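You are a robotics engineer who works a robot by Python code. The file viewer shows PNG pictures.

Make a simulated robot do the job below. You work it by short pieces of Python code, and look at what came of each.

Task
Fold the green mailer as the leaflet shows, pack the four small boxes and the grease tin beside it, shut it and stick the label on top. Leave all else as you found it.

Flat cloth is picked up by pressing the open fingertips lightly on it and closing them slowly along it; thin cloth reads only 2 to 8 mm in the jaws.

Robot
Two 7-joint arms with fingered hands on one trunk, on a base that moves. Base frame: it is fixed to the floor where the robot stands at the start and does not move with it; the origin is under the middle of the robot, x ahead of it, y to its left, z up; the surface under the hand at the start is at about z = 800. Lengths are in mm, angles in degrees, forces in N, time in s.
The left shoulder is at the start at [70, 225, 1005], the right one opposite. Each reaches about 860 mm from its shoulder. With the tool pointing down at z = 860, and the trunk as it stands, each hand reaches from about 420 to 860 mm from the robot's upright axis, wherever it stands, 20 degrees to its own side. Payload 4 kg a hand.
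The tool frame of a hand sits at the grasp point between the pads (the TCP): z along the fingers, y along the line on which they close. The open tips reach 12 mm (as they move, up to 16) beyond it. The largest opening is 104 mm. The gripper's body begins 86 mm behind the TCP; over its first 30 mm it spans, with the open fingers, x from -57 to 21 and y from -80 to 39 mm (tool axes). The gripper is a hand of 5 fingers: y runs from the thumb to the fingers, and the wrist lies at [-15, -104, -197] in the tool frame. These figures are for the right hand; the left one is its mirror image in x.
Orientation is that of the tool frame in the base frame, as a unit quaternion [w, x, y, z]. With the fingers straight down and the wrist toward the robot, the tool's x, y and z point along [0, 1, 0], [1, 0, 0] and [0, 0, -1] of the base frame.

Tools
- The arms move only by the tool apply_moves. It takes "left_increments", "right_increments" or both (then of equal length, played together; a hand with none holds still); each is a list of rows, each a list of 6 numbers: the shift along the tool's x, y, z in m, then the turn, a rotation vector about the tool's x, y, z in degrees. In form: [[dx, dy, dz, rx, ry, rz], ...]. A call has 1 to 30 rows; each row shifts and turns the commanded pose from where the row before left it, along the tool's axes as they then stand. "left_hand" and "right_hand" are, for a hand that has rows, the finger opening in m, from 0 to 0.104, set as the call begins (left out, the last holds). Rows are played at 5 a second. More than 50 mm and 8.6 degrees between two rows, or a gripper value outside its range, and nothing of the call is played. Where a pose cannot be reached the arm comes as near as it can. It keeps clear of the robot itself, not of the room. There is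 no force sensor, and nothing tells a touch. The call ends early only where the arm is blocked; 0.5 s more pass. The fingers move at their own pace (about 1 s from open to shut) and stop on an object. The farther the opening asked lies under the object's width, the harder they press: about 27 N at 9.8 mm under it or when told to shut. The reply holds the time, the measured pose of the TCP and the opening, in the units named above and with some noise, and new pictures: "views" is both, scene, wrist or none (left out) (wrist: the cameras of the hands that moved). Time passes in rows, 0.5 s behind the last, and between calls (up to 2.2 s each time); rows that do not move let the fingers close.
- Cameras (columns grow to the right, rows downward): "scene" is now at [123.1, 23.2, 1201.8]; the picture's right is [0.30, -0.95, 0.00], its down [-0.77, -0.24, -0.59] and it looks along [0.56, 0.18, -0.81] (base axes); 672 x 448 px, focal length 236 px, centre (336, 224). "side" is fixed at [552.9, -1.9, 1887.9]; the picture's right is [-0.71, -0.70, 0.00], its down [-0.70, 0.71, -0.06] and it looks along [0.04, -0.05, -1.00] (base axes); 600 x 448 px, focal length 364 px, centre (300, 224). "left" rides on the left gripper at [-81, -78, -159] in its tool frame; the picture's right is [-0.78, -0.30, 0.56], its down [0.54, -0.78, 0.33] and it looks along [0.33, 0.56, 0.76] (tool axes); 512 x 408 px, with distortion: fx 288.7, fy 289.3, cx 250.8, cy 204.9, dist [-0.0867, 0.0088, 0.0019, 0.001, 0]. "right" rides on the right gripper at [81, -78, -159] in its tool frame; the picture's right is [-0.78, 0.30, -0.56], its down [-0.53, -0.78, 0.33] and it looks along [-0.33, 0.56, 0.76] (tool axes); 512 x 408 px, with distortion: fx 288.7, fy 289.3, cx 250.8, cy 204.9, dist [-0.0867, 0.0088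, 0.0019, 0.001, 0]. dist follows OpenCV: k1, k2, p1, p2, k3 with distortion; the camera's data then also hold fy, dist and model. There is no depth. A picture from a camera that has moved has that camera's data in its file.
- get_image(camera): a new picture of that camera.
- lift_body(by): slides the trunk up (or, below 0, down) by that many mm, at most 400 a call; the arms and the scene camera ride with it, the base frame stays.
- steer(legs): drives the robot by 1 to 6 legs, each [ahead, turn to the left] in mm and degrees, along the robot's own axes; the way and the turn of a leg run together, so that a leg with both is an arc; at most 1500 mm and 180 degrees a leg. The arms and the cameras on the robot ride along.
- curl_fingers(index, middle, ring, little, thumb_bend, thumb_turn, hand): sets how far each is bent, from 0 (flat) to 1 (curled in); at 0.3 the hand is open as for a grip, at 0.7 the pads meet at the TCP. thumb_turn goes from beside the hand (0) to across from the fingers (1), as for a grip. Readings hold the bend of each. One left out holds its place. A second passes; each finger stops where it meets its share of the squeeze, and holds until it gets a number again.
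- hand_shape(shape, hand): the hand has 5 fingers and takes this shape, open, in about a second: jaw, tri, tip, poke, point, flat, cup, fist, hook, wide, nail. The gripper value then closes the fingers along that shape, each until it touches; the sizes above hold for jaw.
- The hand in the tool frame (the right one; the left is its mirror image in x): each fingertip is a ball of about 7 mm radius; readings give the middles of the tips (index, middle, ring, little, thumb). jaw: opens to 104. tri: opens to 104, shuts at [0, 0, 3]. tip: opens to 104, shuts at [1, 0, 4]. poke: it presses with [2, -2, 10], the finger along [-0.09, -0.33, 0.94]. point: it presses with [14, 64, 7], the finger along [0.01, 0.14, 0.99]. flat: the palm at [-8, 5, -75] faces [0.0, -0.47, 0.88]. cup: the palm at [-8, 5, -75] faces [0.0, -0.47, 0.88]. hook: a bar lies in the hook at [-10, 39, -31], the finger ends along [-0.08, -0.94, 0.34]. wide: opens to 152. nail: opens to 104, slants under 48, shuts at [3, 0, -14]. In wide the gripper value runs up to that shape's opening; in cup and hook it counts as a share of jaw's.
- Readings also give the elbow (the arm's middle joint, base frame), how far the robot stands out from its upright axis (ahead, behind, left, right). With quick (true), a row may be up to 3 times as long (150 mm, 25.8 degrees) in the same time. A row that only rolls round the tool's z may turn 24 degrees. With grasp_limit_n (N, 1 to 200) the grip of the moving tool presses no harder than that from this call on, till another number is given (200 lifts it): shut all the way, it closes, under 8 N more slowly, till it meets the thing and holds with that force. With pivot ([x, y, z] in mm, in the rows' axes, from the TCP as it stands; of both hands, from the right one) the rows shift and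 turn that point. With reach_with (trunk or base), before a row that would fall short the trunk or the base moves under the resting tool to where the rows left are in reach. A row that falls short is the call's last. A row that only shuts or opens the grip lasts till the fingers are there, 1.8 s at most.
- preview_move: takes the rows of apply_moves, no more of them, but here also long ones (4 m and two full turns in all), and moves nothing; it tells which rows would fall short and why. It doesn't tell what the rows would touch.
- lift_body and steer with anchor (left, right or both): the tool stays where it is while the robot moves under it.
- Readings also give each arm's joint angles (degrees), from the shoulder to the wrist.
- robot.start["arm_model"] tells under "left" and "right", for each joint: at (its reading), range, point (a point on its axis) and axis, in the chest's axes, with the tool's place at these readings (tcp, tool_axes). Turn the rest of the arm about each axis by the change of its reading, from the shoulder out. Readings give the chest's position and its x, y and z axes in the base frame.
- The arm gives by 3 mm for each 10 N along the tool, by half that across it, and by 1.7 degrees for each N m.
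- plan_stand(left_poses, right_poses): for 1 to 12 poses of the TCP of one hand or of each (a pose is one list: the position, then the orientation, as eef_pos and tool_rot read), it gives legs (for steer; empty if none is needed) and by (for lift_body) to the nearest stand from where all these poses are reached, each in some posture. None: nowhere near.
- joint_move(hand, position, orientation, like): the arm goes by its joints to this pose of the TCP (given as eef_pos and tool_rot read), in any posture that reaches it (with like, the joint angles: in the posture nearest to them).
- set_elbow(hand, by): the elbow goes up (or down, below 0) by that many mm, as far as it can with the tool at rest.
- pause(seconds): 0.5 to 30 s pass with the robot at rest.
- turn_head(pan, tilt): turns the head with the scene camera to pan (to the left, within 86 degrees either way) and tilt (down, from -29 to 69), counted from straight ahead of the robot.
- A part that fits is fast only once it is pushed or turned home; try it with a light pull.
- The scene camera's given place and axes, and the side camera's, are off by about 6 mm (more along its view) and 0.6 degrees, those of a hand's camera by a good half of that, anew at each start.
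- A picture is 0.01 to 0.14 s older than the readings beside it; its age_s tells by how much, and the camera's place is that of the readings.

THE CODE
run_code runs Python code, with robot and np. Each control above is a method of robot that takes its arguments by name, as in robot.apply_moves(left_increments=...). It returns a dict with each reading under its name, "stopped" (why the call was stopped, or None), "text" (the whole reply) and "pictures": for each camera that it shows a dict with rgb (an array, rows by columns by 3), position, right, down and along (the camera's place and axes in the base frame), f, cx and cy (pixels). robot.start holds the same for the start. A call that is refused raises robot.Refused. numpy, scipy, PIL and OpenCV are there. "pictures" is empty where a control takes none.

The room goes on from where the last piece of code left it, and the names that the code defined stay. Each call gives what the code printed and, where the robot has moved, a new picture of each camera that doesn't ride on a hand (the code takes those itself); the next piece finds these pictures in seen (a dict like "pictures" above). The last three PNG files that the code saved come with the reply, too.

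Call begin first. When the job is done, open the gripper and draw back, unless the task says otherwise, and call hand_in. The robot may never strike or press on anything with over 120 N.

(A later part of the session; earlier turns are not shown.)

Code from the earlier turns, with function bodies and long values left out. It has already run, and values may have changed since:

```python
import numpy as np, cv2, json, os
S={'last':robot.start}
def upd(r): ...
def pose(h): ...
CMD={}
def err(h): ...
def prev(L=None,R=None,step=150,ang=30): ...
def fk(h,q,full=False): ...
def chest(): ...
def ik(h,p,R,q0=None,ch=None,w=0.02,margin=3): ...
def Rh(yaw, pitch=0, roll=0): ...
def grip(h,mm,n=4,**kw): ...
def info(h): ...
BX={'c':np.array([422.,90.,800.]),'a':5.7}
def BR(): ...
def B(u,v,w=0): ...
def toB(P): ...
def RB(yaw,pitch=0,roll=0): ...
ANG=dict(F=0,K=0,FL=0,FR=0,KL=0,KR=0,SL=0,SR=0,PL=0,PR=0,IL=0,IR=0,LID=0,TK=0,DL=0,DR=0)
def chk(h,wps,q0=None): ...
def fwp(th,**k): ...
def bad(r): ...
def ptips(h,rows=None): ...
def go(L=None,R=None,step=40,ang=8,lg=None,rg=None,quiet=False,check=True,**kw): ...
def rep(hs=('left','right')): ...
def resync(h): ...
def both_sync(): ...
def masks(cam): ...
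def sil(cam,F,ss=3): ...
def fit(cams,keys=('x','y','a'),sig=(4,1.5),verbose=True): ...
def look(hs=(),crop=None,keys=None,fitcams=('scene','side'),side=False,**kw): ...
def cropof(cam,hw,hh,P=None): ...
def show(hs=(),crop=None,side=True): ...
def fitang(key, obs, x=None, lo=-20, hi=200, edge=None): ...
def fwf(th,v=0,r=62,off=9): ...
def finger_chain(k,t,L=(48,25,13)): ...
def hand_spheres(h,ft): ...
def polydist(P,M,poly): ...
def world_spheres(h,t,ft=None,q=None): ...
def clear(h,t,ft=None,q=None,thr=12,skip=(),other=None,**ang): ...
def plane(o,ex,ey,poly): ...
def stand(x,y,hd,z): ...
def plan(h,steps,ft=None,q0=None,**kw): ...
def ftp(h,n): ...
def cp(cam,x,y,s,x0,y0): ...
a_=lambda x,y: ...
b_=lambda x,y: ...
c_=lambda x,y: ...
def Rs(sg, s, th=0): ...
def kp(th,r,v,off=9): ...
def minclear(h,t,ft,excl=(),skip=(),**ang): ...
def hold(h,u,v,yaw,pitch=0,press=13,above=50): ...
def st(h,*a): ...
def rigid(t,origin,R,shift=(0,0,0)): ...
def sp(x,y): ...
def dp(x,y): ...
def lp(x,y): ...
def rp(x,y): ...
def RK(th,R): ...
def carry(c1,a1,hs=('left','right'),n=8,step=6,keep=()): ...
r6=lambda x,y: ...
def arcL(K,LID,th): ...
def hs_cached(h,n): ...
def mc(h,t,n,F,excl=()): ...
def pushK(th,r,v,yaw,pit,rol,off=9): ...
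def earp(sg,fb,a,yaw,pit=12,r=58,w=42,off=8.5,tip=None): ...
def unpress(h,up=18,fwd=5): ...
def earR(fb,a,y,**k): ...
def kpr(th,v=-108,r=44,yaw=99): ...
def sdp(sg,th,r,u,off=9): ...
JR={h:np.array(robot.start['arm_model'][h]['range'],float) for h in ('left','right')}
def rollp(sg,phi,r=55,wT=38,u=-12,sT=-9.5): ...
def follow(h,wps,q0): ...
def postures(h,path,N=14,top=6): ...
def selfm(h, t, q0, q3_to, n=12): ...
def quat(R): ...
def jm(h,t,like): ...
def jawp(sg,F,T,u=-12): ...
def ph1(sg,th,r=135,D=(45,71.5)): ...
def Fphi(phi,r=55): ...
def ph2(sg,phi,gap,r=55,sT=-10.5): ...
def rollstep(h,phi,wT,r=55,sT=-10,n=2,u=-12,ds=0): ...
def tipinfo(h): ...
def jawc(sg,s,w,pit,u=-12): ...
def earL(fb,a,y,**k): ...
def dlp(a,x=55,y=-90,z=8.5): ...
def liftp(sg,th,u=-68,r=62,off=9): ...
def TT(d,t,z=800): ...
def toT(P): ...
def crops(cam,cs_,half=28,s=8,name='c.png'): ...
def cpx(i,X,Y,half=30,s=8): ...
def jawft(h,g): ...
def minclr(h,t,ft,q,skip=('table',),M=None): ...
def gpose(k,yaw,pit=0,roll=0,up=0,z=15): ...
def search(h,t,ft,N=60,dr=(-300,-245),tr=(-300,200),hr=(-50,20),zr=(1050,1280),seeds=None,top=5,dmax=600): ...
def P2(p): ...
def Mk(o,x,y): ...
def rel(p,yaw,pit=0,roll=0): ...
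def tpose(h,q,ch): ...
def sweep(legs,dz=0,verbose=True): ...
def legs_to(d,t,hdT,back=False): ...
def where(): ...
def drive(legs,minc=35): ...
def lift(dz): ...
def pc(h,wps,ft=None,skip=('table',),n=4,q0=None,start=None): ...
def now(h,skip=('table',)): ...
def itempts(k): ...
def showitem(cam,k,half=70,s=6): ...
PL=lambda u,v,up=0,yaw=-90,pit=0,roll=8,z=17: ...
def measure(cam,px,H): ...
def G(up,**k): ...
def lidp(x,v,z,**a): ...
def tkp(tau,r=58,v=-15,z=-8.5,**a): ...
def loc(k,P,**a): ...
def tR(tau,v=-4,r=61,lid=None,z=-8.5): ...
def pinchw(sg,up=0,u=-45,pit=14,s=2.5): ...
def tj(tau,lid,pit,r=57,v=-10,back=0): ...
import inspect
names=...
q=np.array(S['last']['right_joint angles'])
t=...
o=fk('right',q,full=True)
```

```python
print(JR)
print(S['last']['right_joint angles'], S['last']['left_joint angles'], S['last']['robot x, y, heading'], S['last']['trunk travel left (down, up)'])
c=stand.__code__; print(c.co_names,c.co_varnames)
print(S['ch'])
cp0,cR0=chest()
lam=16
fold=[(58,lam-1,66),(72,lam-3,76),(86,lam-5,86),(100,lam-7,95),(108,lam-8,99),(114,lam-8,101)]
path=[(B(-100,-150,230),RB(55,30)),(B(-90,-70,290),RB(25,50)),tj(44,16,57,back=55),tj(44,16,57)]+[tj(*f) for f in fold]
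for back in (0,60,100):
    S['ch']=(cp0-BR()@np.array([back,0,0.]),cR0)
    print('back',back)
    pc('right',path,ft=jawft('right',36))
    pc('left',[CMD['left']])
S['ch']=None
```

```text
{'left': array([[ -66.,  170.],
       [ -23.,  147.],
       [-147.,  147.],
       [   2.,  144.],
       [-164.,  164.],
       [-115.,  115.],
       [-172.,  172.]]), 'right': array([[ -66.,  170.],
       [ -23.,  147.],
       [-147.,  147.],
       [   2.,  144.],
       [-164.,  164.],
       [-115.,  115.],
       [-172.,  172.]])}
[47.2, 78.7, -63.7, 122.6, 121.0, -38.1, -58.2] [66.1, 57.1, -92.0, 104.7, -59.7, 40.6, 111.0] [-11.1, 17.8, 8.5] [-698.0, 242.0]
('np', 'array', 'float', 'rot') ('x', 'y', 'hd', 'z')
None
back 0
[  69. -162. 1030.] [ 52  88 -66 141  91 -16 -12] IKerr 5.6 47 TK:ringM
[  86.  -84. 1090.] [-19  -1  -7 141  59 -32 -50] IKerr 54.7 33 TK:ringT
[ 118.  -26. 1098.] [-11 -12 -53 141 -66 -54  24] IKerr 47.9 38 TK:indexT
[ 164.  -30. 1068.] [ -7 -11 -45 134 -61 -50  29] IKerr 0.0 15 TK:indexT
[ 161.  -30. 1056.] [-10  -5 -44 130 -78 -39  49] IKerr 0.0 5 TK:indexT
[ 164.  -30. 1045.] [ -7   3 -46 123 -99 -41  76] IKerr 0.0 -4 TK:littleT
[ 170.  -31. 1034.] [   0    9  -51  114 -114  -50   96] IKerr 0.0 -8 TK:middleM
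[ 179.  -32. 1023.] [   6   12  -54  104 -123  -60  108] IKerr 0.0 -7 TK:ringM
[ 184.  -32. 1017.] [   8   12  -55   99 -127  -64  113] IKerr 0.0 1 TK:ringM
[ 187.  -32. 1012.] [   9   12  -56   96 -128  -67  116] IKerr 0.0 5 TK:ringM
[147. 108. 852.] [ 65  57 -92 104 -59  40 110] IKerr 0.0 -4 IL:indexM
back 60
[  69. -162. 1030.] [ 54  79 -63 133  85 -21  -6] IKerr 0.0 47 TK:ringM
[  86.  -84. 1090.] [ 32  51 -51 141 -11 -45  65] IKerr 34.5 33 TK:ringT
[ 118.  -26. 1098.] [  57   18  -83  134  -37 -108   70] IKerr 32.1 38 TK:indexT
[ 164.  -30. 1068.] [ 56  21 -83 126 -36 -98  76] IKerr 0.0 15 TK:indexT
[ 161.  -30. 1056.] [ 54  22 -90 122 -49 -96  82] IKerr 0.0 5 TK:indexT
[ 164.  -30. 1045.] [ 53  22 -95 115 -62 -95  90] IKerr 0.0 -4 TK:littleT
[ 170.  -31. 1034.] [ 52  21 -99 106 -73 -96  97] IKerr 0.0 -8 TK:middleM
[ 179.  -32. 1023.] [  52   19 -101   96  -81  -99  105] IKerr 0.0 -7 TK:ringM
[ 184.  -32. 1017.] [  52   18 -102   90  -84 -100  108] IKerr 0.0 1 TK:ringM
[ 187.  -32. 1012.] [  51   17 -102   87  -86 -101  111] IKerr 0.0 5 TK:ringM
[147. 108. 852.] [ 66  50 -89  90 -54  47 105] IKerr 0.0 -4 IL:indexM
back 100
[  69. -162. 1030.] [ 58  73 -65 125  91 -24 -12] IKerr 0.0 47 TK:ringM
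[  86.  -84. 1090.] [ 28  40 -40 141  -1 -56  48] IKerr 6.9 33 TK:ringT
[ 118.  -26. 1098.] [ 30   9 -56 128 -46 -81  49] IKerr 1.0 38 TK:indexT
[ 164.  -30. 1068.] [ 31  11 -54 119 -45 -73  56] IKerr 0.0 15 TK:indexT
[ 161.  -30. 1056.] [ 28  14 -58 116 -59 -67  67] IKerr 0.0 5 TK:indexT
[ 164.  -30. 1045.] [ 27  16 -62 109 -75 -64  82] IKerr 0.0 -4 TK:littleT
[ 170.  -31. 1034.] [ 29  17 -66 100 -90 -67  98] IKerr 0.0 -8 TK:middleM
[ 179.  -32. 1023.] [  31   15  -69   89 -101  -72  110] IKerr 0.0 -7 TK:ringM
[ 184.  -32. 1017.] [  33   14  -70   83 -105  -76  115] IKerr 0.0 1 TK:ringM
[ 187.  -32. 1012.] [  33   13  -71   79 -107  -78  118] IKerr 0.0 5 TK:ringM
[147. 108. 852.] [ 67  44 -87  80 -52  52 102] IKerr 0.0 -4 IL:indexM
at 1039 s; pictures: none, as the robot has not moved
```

```python
for back,up in ((0,150),(80,100),(120,60),(130,120)):
    S['ch']=(cp0-BR()@np.array([back,0,0.])+np.array([0,0,up]),cR0)
    print('back',back,'up',up)
    pc('right',path,ft=jawft('right',36))
    pc('left',[CMD['left']])
S['ch']=None
```

```text
back 0 up 150
[  69. -162. 1030.] [ 41  78 -84 130 130   5 -75] IKerr 0.0 47 TK:ringM
[  86.  -84. 1090.] [ 26  54 -85 140 123  61 -89] IKerr 0.0 33 TK:ringT
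[ 118.  -26. 1098.] [  20   21  -83  124  110   88 -104] IKerr 0.0 38 TK:indexT
[ 164.  -30. 1068.] [ 23  22 -80 116 114  83 -97] IKerr 0.0 15 TK:indexT
[ 161.  -30. 1056.] [ 23  22 -84 108 102  84 -88] IKerr 0.0 5 TK:indexT
[ 164.  -30. 1045.] [ 23  20 -87  98  91  87 -78] IKerr 0.0 -4 TK:littleT
[ 170.  -31. 1034.] [ 25  17 -89  86  82  92 -69] IKerr 0.0 -8 TK:middleM
[ 179.  -32. 1023.] [ 26  13 -90  72  76  98 -60] IKerr 0.0 -7 TK:ringM
[ 184.  -32. 1017.] [ 27  10 -90  64  74 101 -56] IKerr 0.0 1 TK:ringM
[ 187.  -32. 1012.] [ 27   8 -90  59  73 103 -53] IKerr 0.0 5 TK:ringM
[147. 108. 852.] [ 47  46 -88  82 -54  38  88] IKerr 0.0 -4 IL:indexM
back 80 up 100
[  69. -162. 1030.] [ 43  72 -68 122  86 -12 -21] IKerr 0.0 47 TK:ringM
[  86.  -84. 1090.] [ -7  19 -22 137   1 -36  14] IKerr 0.0 33 TK:ringT
[ 118.  -26. 1098.] [-17 -20 -31 123 -64 -25  32] IKerr 0.0 38 TK:indexT
[ 164.  -30. 1068.] [-10 -20 -25 113 -66 -22  40] IKerr 0.0 15 TK:indexT
[ 161.  -30. 1056.] [  -7   -9  -30  107 -101  -26   82] IKerr 0.0 5 TK:indexT
[ 164.  -30. 1045.] [   0    1  -39   98 -116  -41  106] IKerr 0.0 -4 TK:littleT
[ 170.  -31. 1034.] [   7    5  -45   86 -126  -55  121] IKerr 0.0 -8 TK:middleM
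[ 179.  -32. 1023.] [  13    4  -49   72 -133  -68  131] IKerr 0.0 -7 TK:ringM
[ 184.  -32. 1017.] [  16    2  -50   64 -135  -74  136] IKerr 0.0 1 TK:ringM
[ 187.  -32. 1012.] [  18    1  -50   59 -137  -78  138] IKerr 0.0 5 TK:ringM
[147. 108. 852.] [ 56  40 -86  72 -51  48  90] IKerr 0.0 -4 IL:indexM
back 120 up 60
[  69. -162. 1030.] [ 54  69 -70 118  94 -18 -23] IKerr 0.0 47 TK:ringM
[  86.  -84. 1090.] [ 10  26 -28 135   0 -45  28] IKerr 0.0 33 TK:ringT
[ 118.  -26. 1098.] [  3  -8 -37 121 -56 -47  37] IKerr 0.0 38 TK:indexT
[ 164.  -30. 1068.] [  7  -8 -33 111 -57 -41  44] IKerr 0.0 15 TK:indexT
[ 161.  -30. 1056.] [  4  -6 -33 106 -80 -32  67] IKerr 0.0 5 TK:indexT
[ 164.  -30. 1045.] [   9    2  -40   98 -102  -40   96] IKerr 0.0 -4 TK:littleT
[ 170.  -31. 1034.] [  15    6  -47   87 -116  -53  115] IKerr 0.0 -8 TK:middleM
[ 179.  -32. 1023.] [  20    5  -51   74 -124  -65  127] IKerr 0.0 -7 TK:ringM
[ 184.  -32. 1017.] [  23    4  -53   66 -127  -71  132] IKerr 0.0 1 TK:ringM
[ 187.  -32. 1012.] [  25    3  -54   61 -129  -74  135] IKerr 0.0 5 TK:ringM
[147. 108. 852.] [ 61  37 -85  66 -50  53  92] IKerr 0.0 -4 IL:indexM
back 130 up 120
[  69. -162. 1030.] [ 50  65 -74 111 105 -13 -41] IKerr 0.0 47 TK:ringM
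[  86.  -84. 1090.] [  68   50 -106  127  142   59  -73] IKerr 0.0 33 TK:ringT
[ 118.  -26. 1098.] [ 60  22 -99 113 143  96 -84] IKerr 0.0 38 TK:indexT
[ 164.  -30. 1068.] [ 60  21 -99 102 143  88 -78] IKerr 0.0 15 TK:indexT
[ 161.  -30. 1056.] [  57   19 -103   96  131   91  -72] IKerr 0.0 5 TK:indexT
[ 164.  -30. 1045.] [  55   16 -107   86  121   94  -65] IKerr 0.0 -4 TK:littleT
[ 170.  -31. 1034.] [  52   11 -109   73  113   98  -57] IKerr 0.0 -8 TK:middleM
[ 179.  -32. 1023.] [  50    5 -111   56  108  102  -48] IKerr 0.0 -7 TK:ringM
[ 184.  -32. 1017.] [  48    1 -111   45  106  103  -42] IKerr 0.0 1 TK:ringM
[ 187.  -32. 1012.] [  46   -2 -111   37  106  104  -38] IKerr 0.0 5 TK:ringM
[147. 108. 852.] [ 56  29 -83  51 -49  56  82] IKerr 0.0 -4 IL:indexM
at 1039 s; pictures: none, as the robot has not moved
```

```python
pl0=pose('left')[0].copy()
r=upd(robot.lift_body(by=120,anchor='both')); print(r['text'][:300] if r else S['last']['text'][:300])
print(pose('left')[0]-pl0, chest()[0])
print(S['last']['right_joint angles'], S['last']['left_joint angles'])
err('left');err('right')
pc('right',path,ft=jawft('right',36))
print(prev(R=path[:4]))
```

```text
time_s: 1040.9
left_eef_pos: [404.4, 207.3, 855.3]
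left_tool_rot: [0.117, 0.991, 0.071, 0.01]
left_finger_gap: 3.2
left_shape: jaw
left_bend: [0.68, 0.7, 0.69, 0.67, 0.67, 1.0]
left_fingertips: [[-9.8, 8.0, 3.8], [11.3, 8.9, 2.5], [28.0, 10.2, -0.5], [43.7, 11.6, -11.4], [0.4, -10.0, 3.9]]
left_join
[ 0.3  1.3 -0.5] [  -6.2   15.7 1320.7]
[36.6, 70.6, -69.6, 111.0, 124.1, -30.9, -77.0] [52.6, 48.8, -91.1, 88.9, -55.1, 36.7, 93.6]
[  69. -162. 1030.] [  69   80 -109  134  136    7  -75] IKerr 0.0 47 TK:ringM
[  86.  -84. 1090.] [ 36  54 -93 141 121  64 -86] IKerr 11.1 33 TK:ringT
[ 118.  -26. 1098.] [  28   20  -87  129  115   95 -108] IKerr 4.9 38 TK:indexT
[ 164.  -30. 1068.] [  30   22  -84  120  119   89 -100] IKerr 0.0 15 TK:indexT
[ 161.  -30. 1056.] [ 29  22 -88 113 107  89 -92] IKerr 0.0 5 TK:indexT
[ 164.  -30. 1045.] [ 29  21 -91 104  96  90 -83] IKerr 0.0 -4 TK:littleT
[ 170.  -31. 1034.] [ 30  19 -93  93  87  94 -74] IKerr 0.0 -8 TK:middleM
[ 179.  -32. 1023.] [ 31  15 -95  80  81  99 -66] IKerr 0.0 -7 TK:ringM
[ 184.  -32. 1017.] [ 31  13 -95  73  78 102 -62] IKerr 0.0 1 TK:ringM
[ 187.  -32. 1012.] [ 31  11 -95  69  77 103 -60] IKerr 0.0 5 TK:ringM
right hand would fall short: row 3 (row 3: joint 4 at its end (1 is at the shoulder); short by 33.0 mm and 11.0 degrees; another posture of the arm reaches the last pose; with reach_with the robot looks for a place from which the rows are in reach)
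right fingertips at the last pose, as now bent (base frame): [[468.0, 85.0, 1085.0], [471.0, 69.0, 1085.0], [470.0, 52.0, 1088.0], [463.0, 36.0, 1096.0], [441.0, 75.0, 1043.0]]
{'stopped': None, 'text': 'right hand would fall short: row 3 (row 3: joint 4 at its end (1 is at the shoulder); short by 33.0 mm and 11.0 degrees; another posture of the arm reaches the last pose; with reach_with the robot looks for a place from which the rows are in reach)\nright fingertips at the last pose, as now bent (base frame): [[468.0, 85.0, 1085.0], [471.0, 69.0, 1085.0], [470.0, 52.0, 1088.0], [463.0, 36.0, 1096.0], [441.0, 75.0, 1043.0]]', 'right hand would fall short': 'row 3 (row 3: joint 4 at its end (1 is at the shoulder); short by 33.0 mm and 11.0 degrees; another posture of the arm reaches the last pose; with reach_with the robot looks for a place from which the rows are in reach)', 'right fingertips at the last pose, as now bent (base frame)': [[468.0, 85.0, 1085.0], [471.0, 69.0, 1085.0], [470.0, 52.0, 1088.0], [463.0, 36.0, 1096.0], [441.0, 75.0, 1043.0]], 'pictures': {}}
at 1041 s; pictures: scene, side
```

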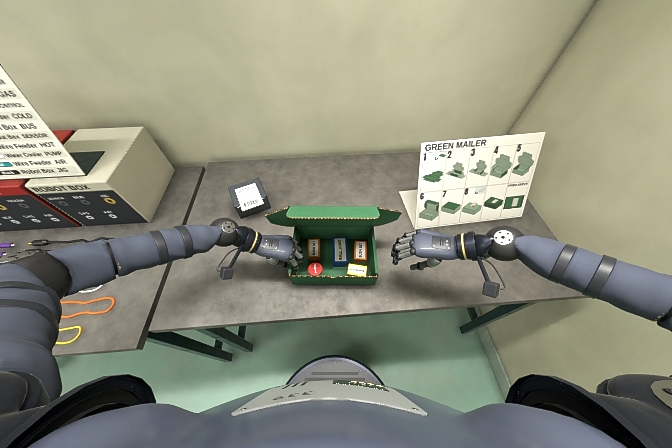

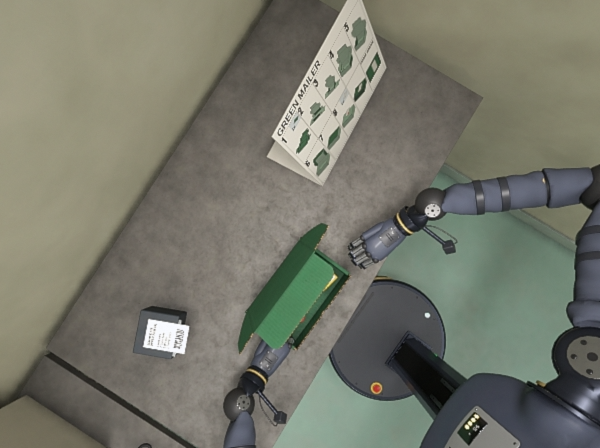

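```python
pre=tj(44,16,57,back=50)
cands={
 'a':[(B(-110,-110,170),RB(45,10)),(B(-115,-10,200),RB(0,20)),(B(-100,-10,270),RB(0,45)),pre],
 'b':[(B(-100,-60,180),RB(50,20)),(B(-105,10,230),RB(10,35)),(B(-90,0,290),RB(0,52)),pre],
 'c':[(B(-100,-40,200),RB(65,30)),(B(-90,20,260),RB(30,50)),(B(-85,0,300),RB(0,57)),pre],
}
for k,p in cands.items():
    print(k); pc('right',p,ft=jawft('right',36)); print(prev(R=p+[tj(44,16,57)])['text'][:200])
```

```text
a
[  62. -122.  970.] [ 17  56 -52 136  27 -51  26] IKerr 0.0 47 TK:palm
[  66.  -22. 1000.] [  4  11 -64 132 -41 -93  52] IKerr 0.0 46 TK:littleP
[  81.  -23. 1070.] [  7  16 -74 133 -65 -86  60] IKerr 0.0 46 TK:middleT
[ 122.  -27. 1095.] [ 12  18 -73 128 -71 -80  67] IKerr 0.0 33 TK:middleT
right hand would fall short: row 5, 6 (row 5: the arm would meet the robot's body; short by 42.0 mm and 14.0 degrees; another posture of the arm reaches the last pose; with reach_with the robot looks for a place from which the rows are in reach)
right fingertips at the last pose, as now bent (base frame): [[468.0, 85.0, 1085.0], [471.0, 69.0, 1085.0], [470.0, 52.0, 1087.0], [463.0, 36.0, 1096.0], [441.0, 75.0, 1043.0]]
right hand would fall short: row 5, 6 (row 5: the arm would meet the robot's body; short by 42.0 mm and 14.0 degrees; another posture of the arm reaches the last pose; with reach_with the robot looks 
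b
[ 77. -73. 980.] [ 10  47 -47 133  26 -44  16] IKerr 0.0 31 TK:palm
[  78.   -3. 1030.] [-16   6 -52 133 -52 -59  38] IKerr 0.0 31 TK:littleP
[  92.  -14. 1090.] [-16   3 -56 130 -80 -55  54] IKerr 0.0 40 TK:ringM
[ 122.  -27. 1095.] [-12   5 -52 128 -80 -52  59] IKerr 0.0 34 TK:indexT
right hand would fall short: row 4 (row 4: the arm would meet the robot's body; short by 63.0 mm and 20.0 degrees; another posture of the arm reaches the last pose; with reach_with the robot looks for a place from which the rows are in reach)
right fingertips at the last pose, as now bent (base frame): [[468.0, 85.0, 1085.0], [471.0, 69.0, 1085.0], [470.0, 52.0, 1087.0], [463.0, 36.0, 1096.0], [441.0, 75.0, 1043.0]]
right hand would fall short: row 4 (row 4: the arm would meet the robot's body; short by 63.0 mm and 20.0 degrees; another posture of the arm reaches the last pose; with reach_with the robot looks for
c
[  79.  -53. 1000.] [ 22  54 -56 128  53 -24  -7] IKerr 0.0 23 TK:littleP
[  94.    6. 1060.] [-23   6 -33 134  -9 -25   0] IKerr 0.0 20 TK:littleM
[  97.  -14. 1100.] [-34 -12 -43 129 -97 -27  60] IKerr 0.0 32 TK:ringT
[ 122.  -27. 1095.] [-31 -14 -38 128 -89 -24  55] IKerr 0.0 34 TK:indexT
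every row is in reach
right fingertips at the last pose, as now bent (base frame): [[468.0, 85.0, 1085.0], [471.0, 69.0, 1085.0], [470.0, 52.0, 1087.0], [463.0, 36.0, 1096.0], [441.0, 75.0, 1043.0]]
every row is in reach
right fingertips at the last pose, as now bent (base frame): [[468.0, 85.0, 1085.0], [471.0, 69.0, 1085.0], [470.0, 52.0, 1087.0], [463.0, 36.0, 1096.0], [441.0, 75.0, 1043.0]]
at 1041 s; pictures: scene, side
```

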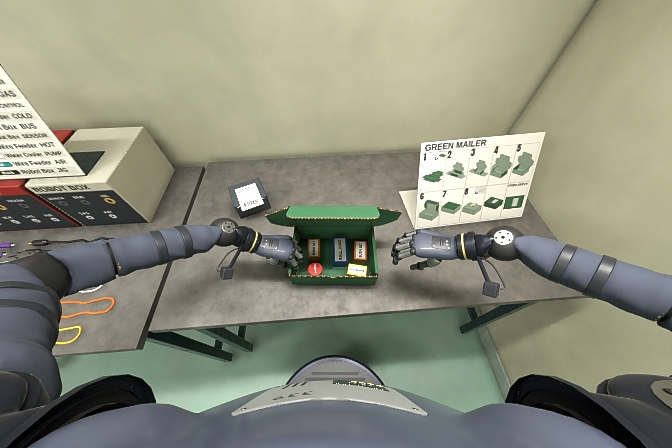

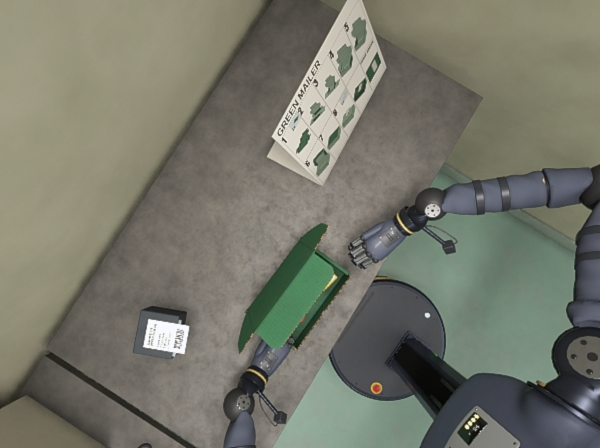

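```python
p=cands['c']
t=prev(R=p+[tj(44,16,57)]+[tj(*f) for f in fold])['text']
if t.startswith('every'):
    go(R=p,rg=40,step=30,ang=7)
    print(S['last']['right_joint angles'])
    look(hs=('left','right'),keys=('x','y','a','LID','TK'))
```

```text
every row is in reach
right fingertips at the last pose, as now bent (base frame): [[474.0, 86.0, 1035.0], [477.0, 69.0, 1035.0], [475.0, 53.0, 1035.0], [465.0, 36.0, 1034.0], [483.0, 81.0, 985.0]]
PREVIEW(n=18): right hand would fall short: row 17 (row 17: the arm would meet the robot's body; short by 5.0 mm and 3.0 degrees; another posture of the arm reaches the last pose; with reach_with the robot looks for a place from which the rows are in reach)
Traceback (most recent call last):
  File "code212", line 4, in <module>
    go(R=p,rg=40,step=30,ang=7)
    ~~^^^^^^^^^^^^^^^^^^^^^^^^^
RuntimeError: not in reach
at 1041 s; pictures: scene, side
```

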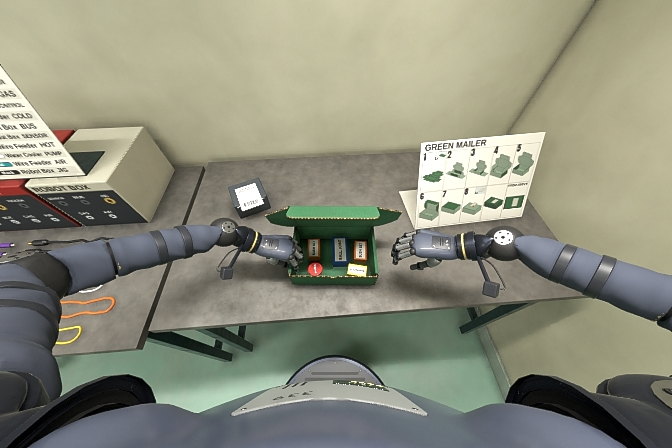

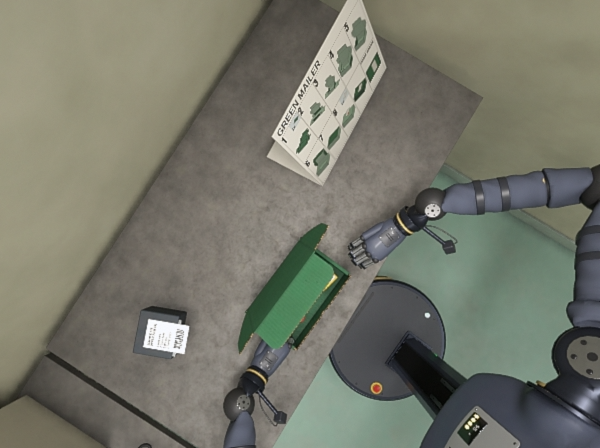

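```python
pl0=pose('left')[0].copy()
upd(robot.steer(legs=[[-70,0]],anchor='both'))
print(S['last']['stopped'],pose('left')[0]-pl0, chest()[0], S['last']['robot x, y, heading'])
print(S['last']['right_joint angles'], S['last']['left_joint angles'])
print(CMD['left'][0]-pose('left')[0], CMD['right'][0]-pose('right')[0])
for k,p in cands.items():
    t=prev(R=p+[tj(44,16,57)]+[tj(*f) for f in fold],step=45,ang=10)
look(hs=('left','right'),keys=('x','y','a','LID','TK'))
```

```text
None [ 0.6 -0.4  0.1] [ -75.5    7.1 1323.7] [-76.0, 6.6, 8.2]
[42.6, 61.5, -68.3, 97.4, 124.3, -38.9, -76.4] [54.7, 39.6, -87.3, 71.2, -50.7, 46.3, 88.3]
[ 0.5 -0.1 -3. ] [ 1.5 -0.9  2.3]
every row is in reach
right fingertips at the last pose, as now bent (base frame): [[474.0, 86.0, 1035.0], [476.0, 70.0, 1035.0], [475.0, 53.0, 1034.0], [465.0, 37.0, 1034.0], [483.0, 82.0, 985.0]]
every row is in reach
right fingertips at the last pose, as now bent (base frame): [[474.0, 86.0, 1035.0], [476.0, 70.0, 1035.0], [475.0, 53.0, 1034.0], [465.0, 37.0, 1034.0], [483.0, 82.0, 985.0]]
every row is in reach
right fingertips at the last pose, as now bent (base frame): [[474.0, 86.0, 1035.0], [476.0, 70.0, 1035.0], [475.0, 53.0, 1034.0], [465.0, 37.0, 1034.0], [483.0, 82.0, 985.0]]
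fit {'x': 469.3, 'y': 89.2, 'a': 8.3, 'LID': 15.6, 'TK': 42.7}
at 1043 s; pictures: scene, side, a.png, b.png
```

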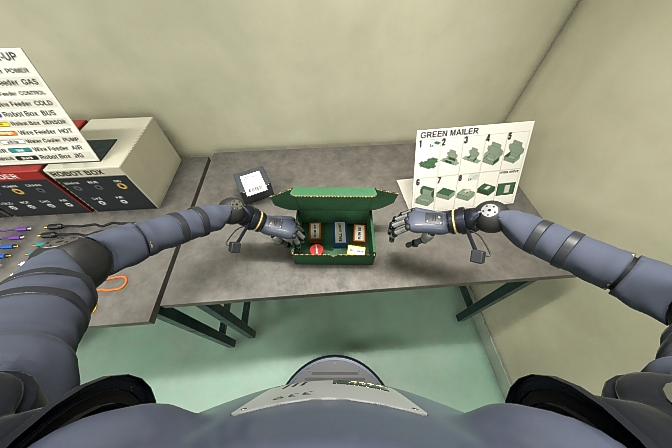

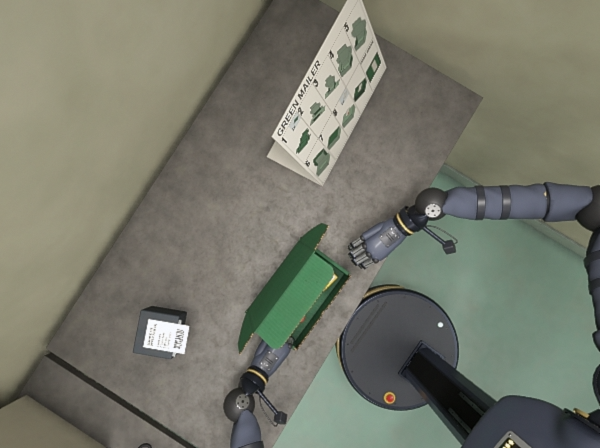

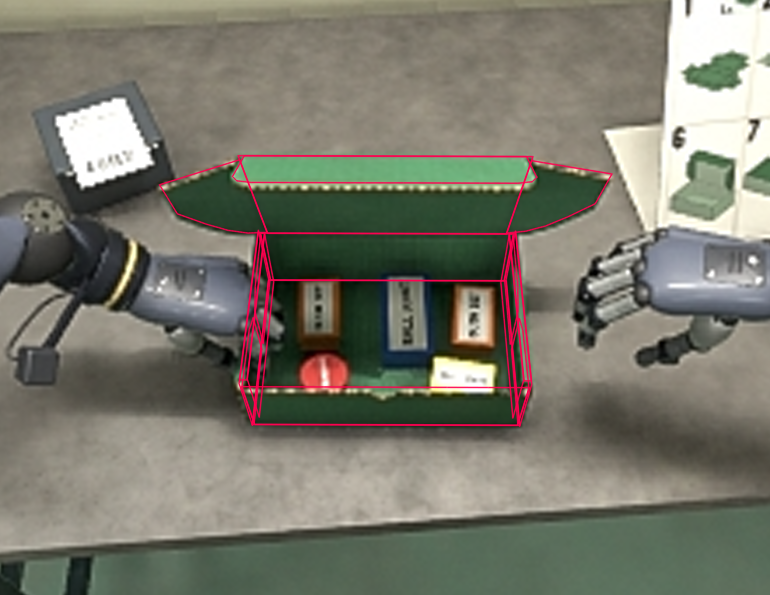

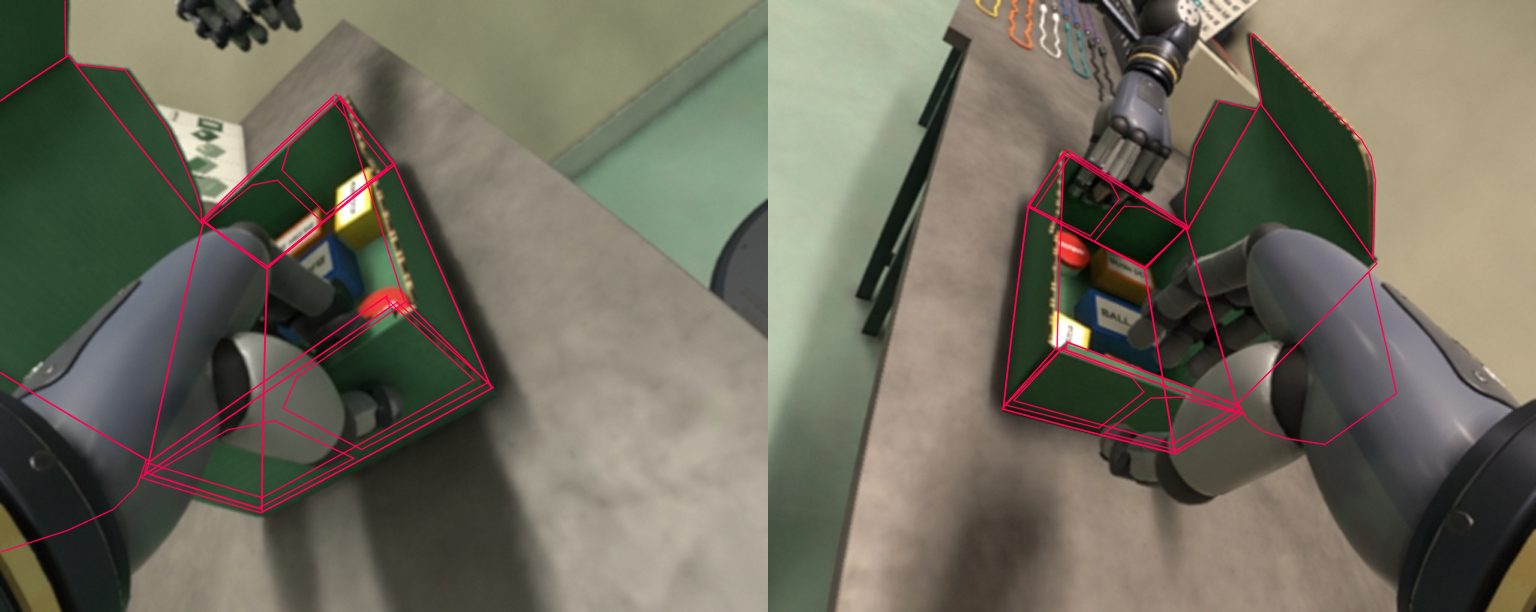

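```python
pre=tj(43,15.6,57,back=50)
p=cands['b'][:-1]+[pre]
pc('right',p,ft=jawft('right',44))
go(R=p,rg=44,step=30,ang=7)
print(S['last']['right_joint angles'])
look(hs=('left','right'),keys=('x','y','a','LID','TK'))
```

```text
[ 77. -73. 980.] [ 25  46 -54 122  35 -40  14] IKerr 0.0 33 TK:palm
[  78.   -3. 1030.] [  0   9 -50 126 -40 -64  42] IKerr 0.0 31 TK:littleP
[  92.  -14. 1090.] [ -1   5 -53 124 -67 -60  55] IKerr 0.0 39 TK:middleT
[ 124.  -27. 1097.] [  3   7 -50 120 -68 -56  60] IKerr 0.0 37 TK:indexT
right B [-57.7  -8.7 293.7] err [-0.2  1.3 -3. ] 0.3 gap 41.7 q [ 10  13 -57 120 -65 -65  65]
[10.3, 12.7, -57.4, 120.5, -65.3, -65.0, 64.7]
fit {'x': 469.9, 'y': 89.9, 'a': 8.2, 'LID': 16.2, 'TK': 39.3}
at 1047 s; pictures: scene, side, a.png, b.png
```

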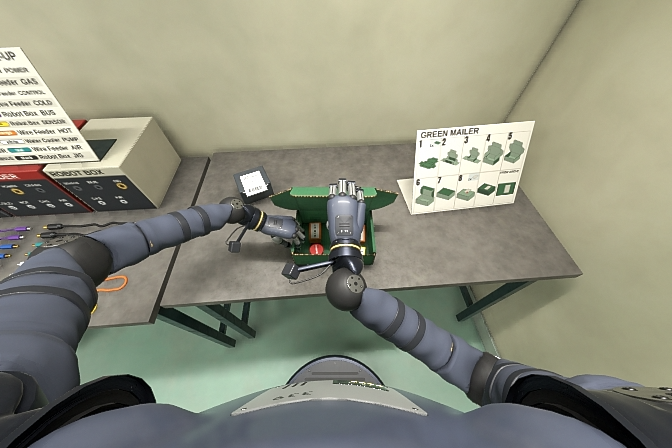

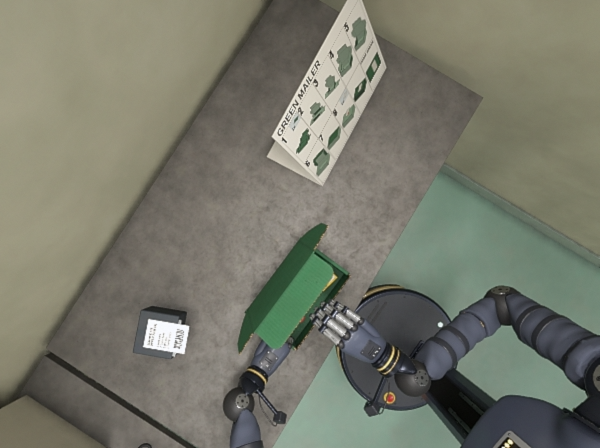

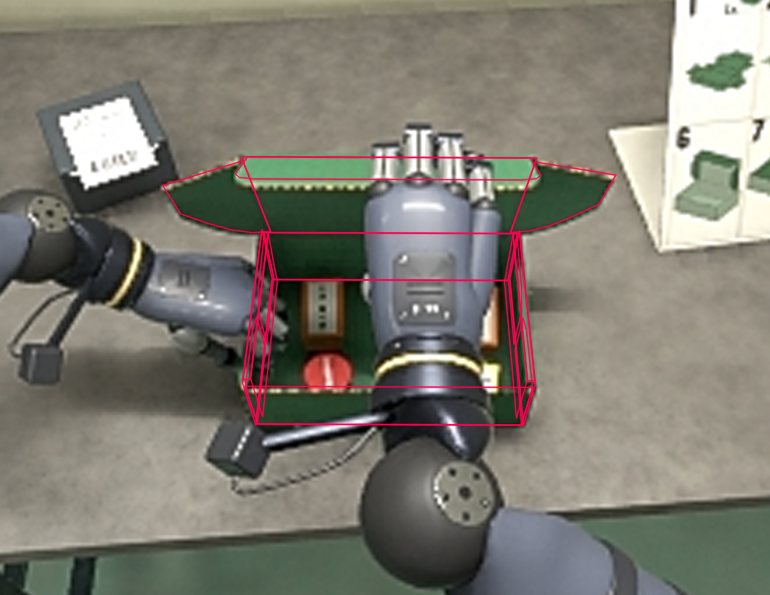

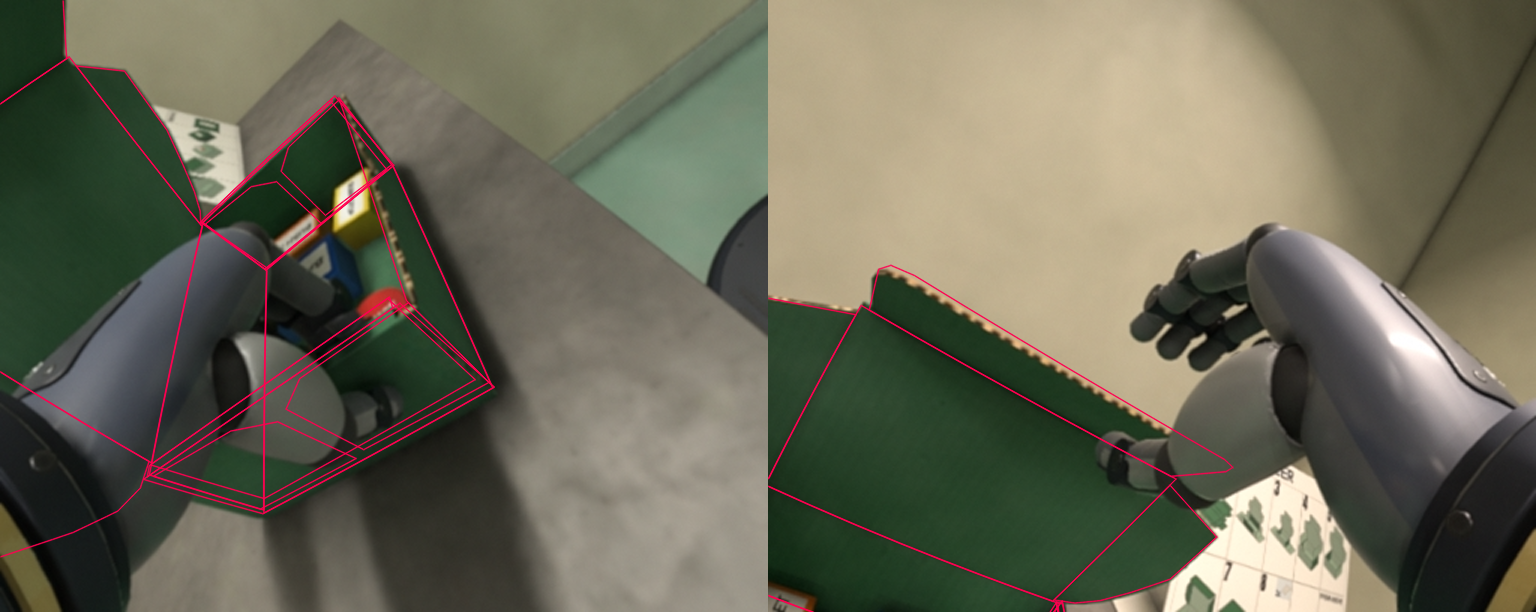

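```python
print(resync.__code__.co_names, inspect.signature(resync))
resync('right')
ANG.update(TK=43,LID=15.8)
go(R=[tj(43,15.8,57,back=20),tj(43,15.8,57)],step=15)
look(hs=('right',))
tipinfo('right')
```

```text
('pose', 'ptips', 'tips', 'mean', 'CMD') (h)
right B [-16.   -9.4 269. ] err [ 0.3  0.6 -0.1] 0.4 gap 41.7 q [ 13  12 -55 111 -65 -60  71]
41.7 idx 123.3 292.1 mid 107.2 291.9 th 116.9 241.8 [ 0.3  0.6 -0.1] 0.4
at 1048 s; pictures: scene, side, a.png, b.png
```

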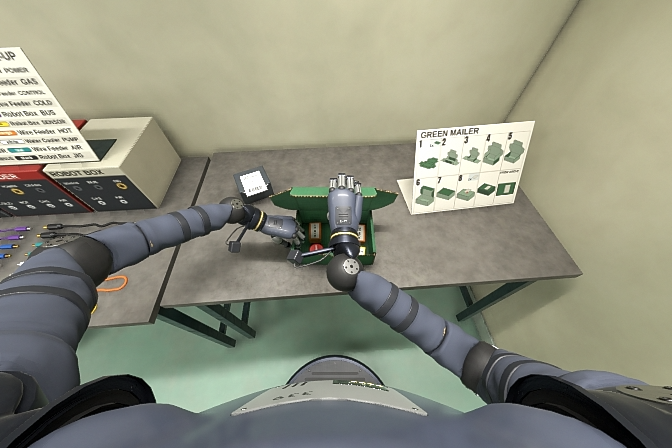

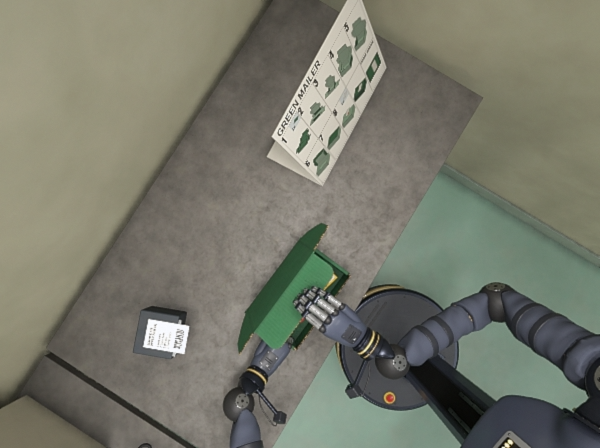

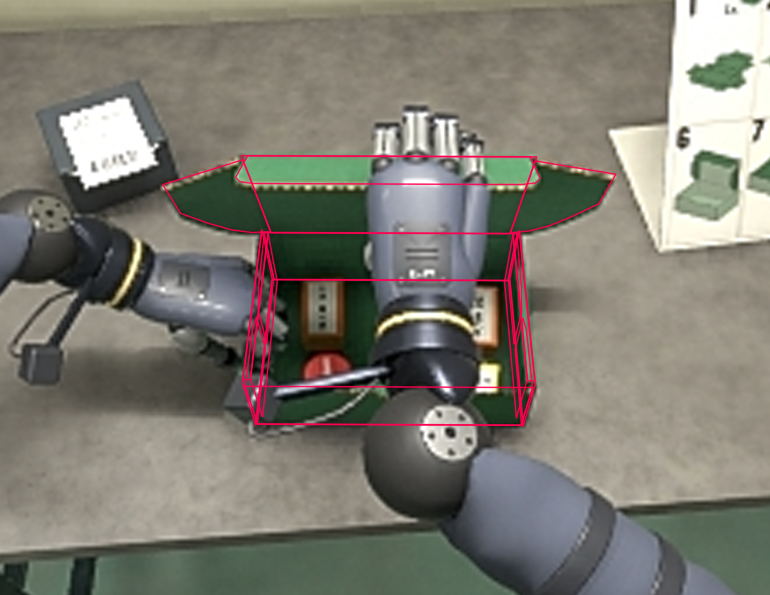

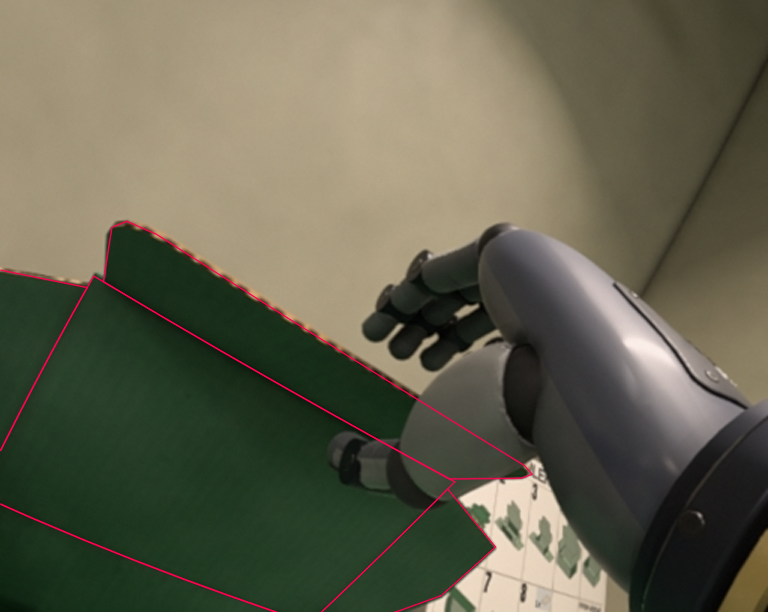

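```python
grip('right',2,n=6,grasp_limit_n=7)
info('right')
lam=16
fold=[(58,lam-1,66),(72,lam-3,76),(86,lam-5,86),(100,lam-7,95),(108,lam-8,99),(113,lam-8,101)]
go(R=[tj(*f) for f in fold[:3]],step=6,ang=3)
info('right')
look(hs=('left','right'),TK=86,LID=11)
```

```text
jaw 0.1 [0.69, 0.71, 0.71, 0.72, 0.68, 1.0] [[5.9, 3.2, 4.2], [-11.4, 3.9, 3.6], [-28.1, 3.7, 1.0], [-41.7, 1.1, -12.5], [-0.5, -11.0, 2.6]]
right B [-11.7  -9.9 237.1] err [-1.   0.1  2.9] 0.6 gap 0.1 q [  18   13  -65   83 -108  -71  116]
jaw 0.1 [0.68, 0.71, 0.71, 0.72, 0.68, 1.0] [[6.3, 4.2, 4.3], [-10.7, 5.1, 2.6], [-26.8, 2.7, 1.2], [-41.7, 1.1, -12.5], [-0.1, -9.8, 3.1]]
at 1054 s; pictures: scene, side, a.png, b.png
```

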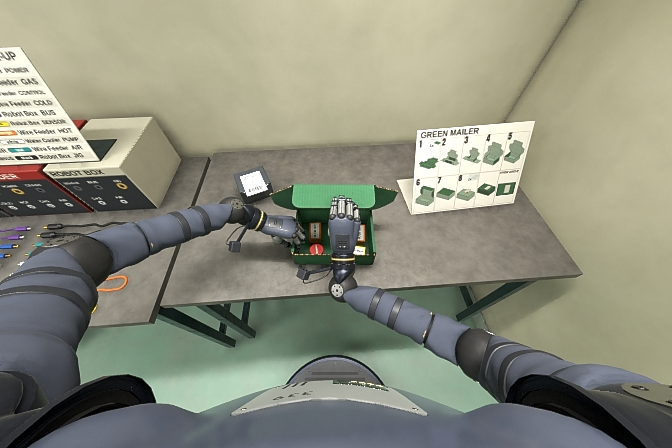

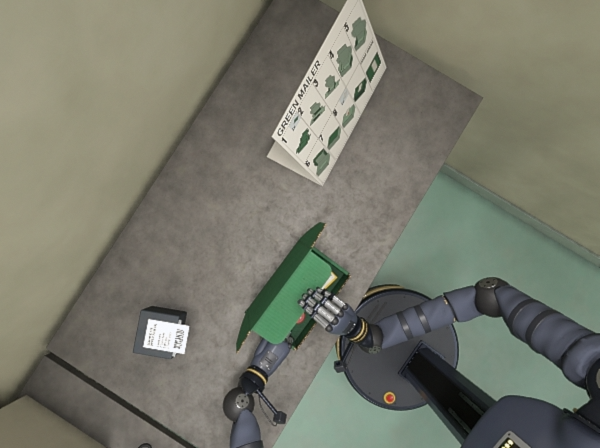

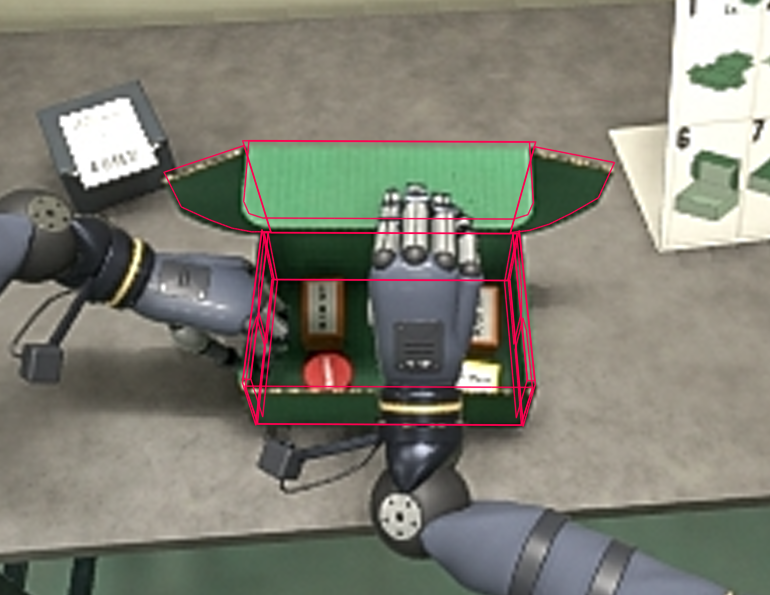

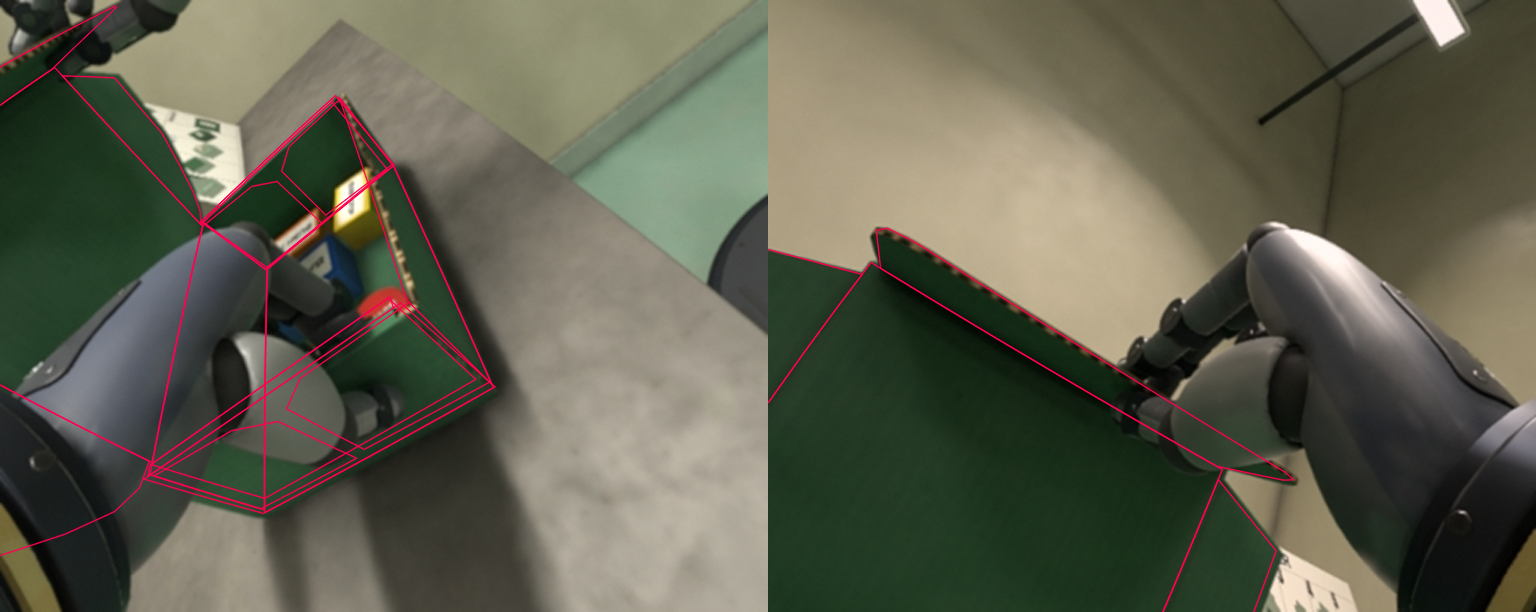

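```python
go(R=[tj(*f) for f in fold[3:5]],step=6,ang=3)
info('right')
look(hs=('left','right'),TK=108,LID=8)
fit([S['im'][c] for c in ('scene','side','right')] if False else ['scene','side','right'],keys=('LID','TK'))
```

```text
right B [  2.5 -10.9 220. ] err [-0.8 -0.9  2.9] 0.8 gap 0.1 q [  24    6  -68   60 -119  -86  131]
jaw 0.1 [0.68, 0.71, 0.71, 0.72, 0.68, 1.0] [[6.9, 3.3, 4.6], [-10.7, 5.1, 2.6], [-26.8, 2.7, 1.2], [-41.7, 1.1, -12.5], [-0.1, -9.8, 3.1]]
Traceback (most recent call last):
  File "code217", line 4, in <module>
    fit([S['im'][c] for c in ('scene','side','right')] if False else ['scene','side','right'],keys=('LID','TK'))
    ~~~^^^^^^^^^^^^^^^^^^^^^^^^^^^^^^^^^^^^^^^^^^^^^^^^^^^^^^^^^^^^^^^^^^^^^^^^^^^^^^^^^^^^^^^^^^^^^^^^^^^^^^^^^
TypeError: string indices must be integers, not 'str'
at 1055 s; pictures: scene, side, a.png, b.png
```

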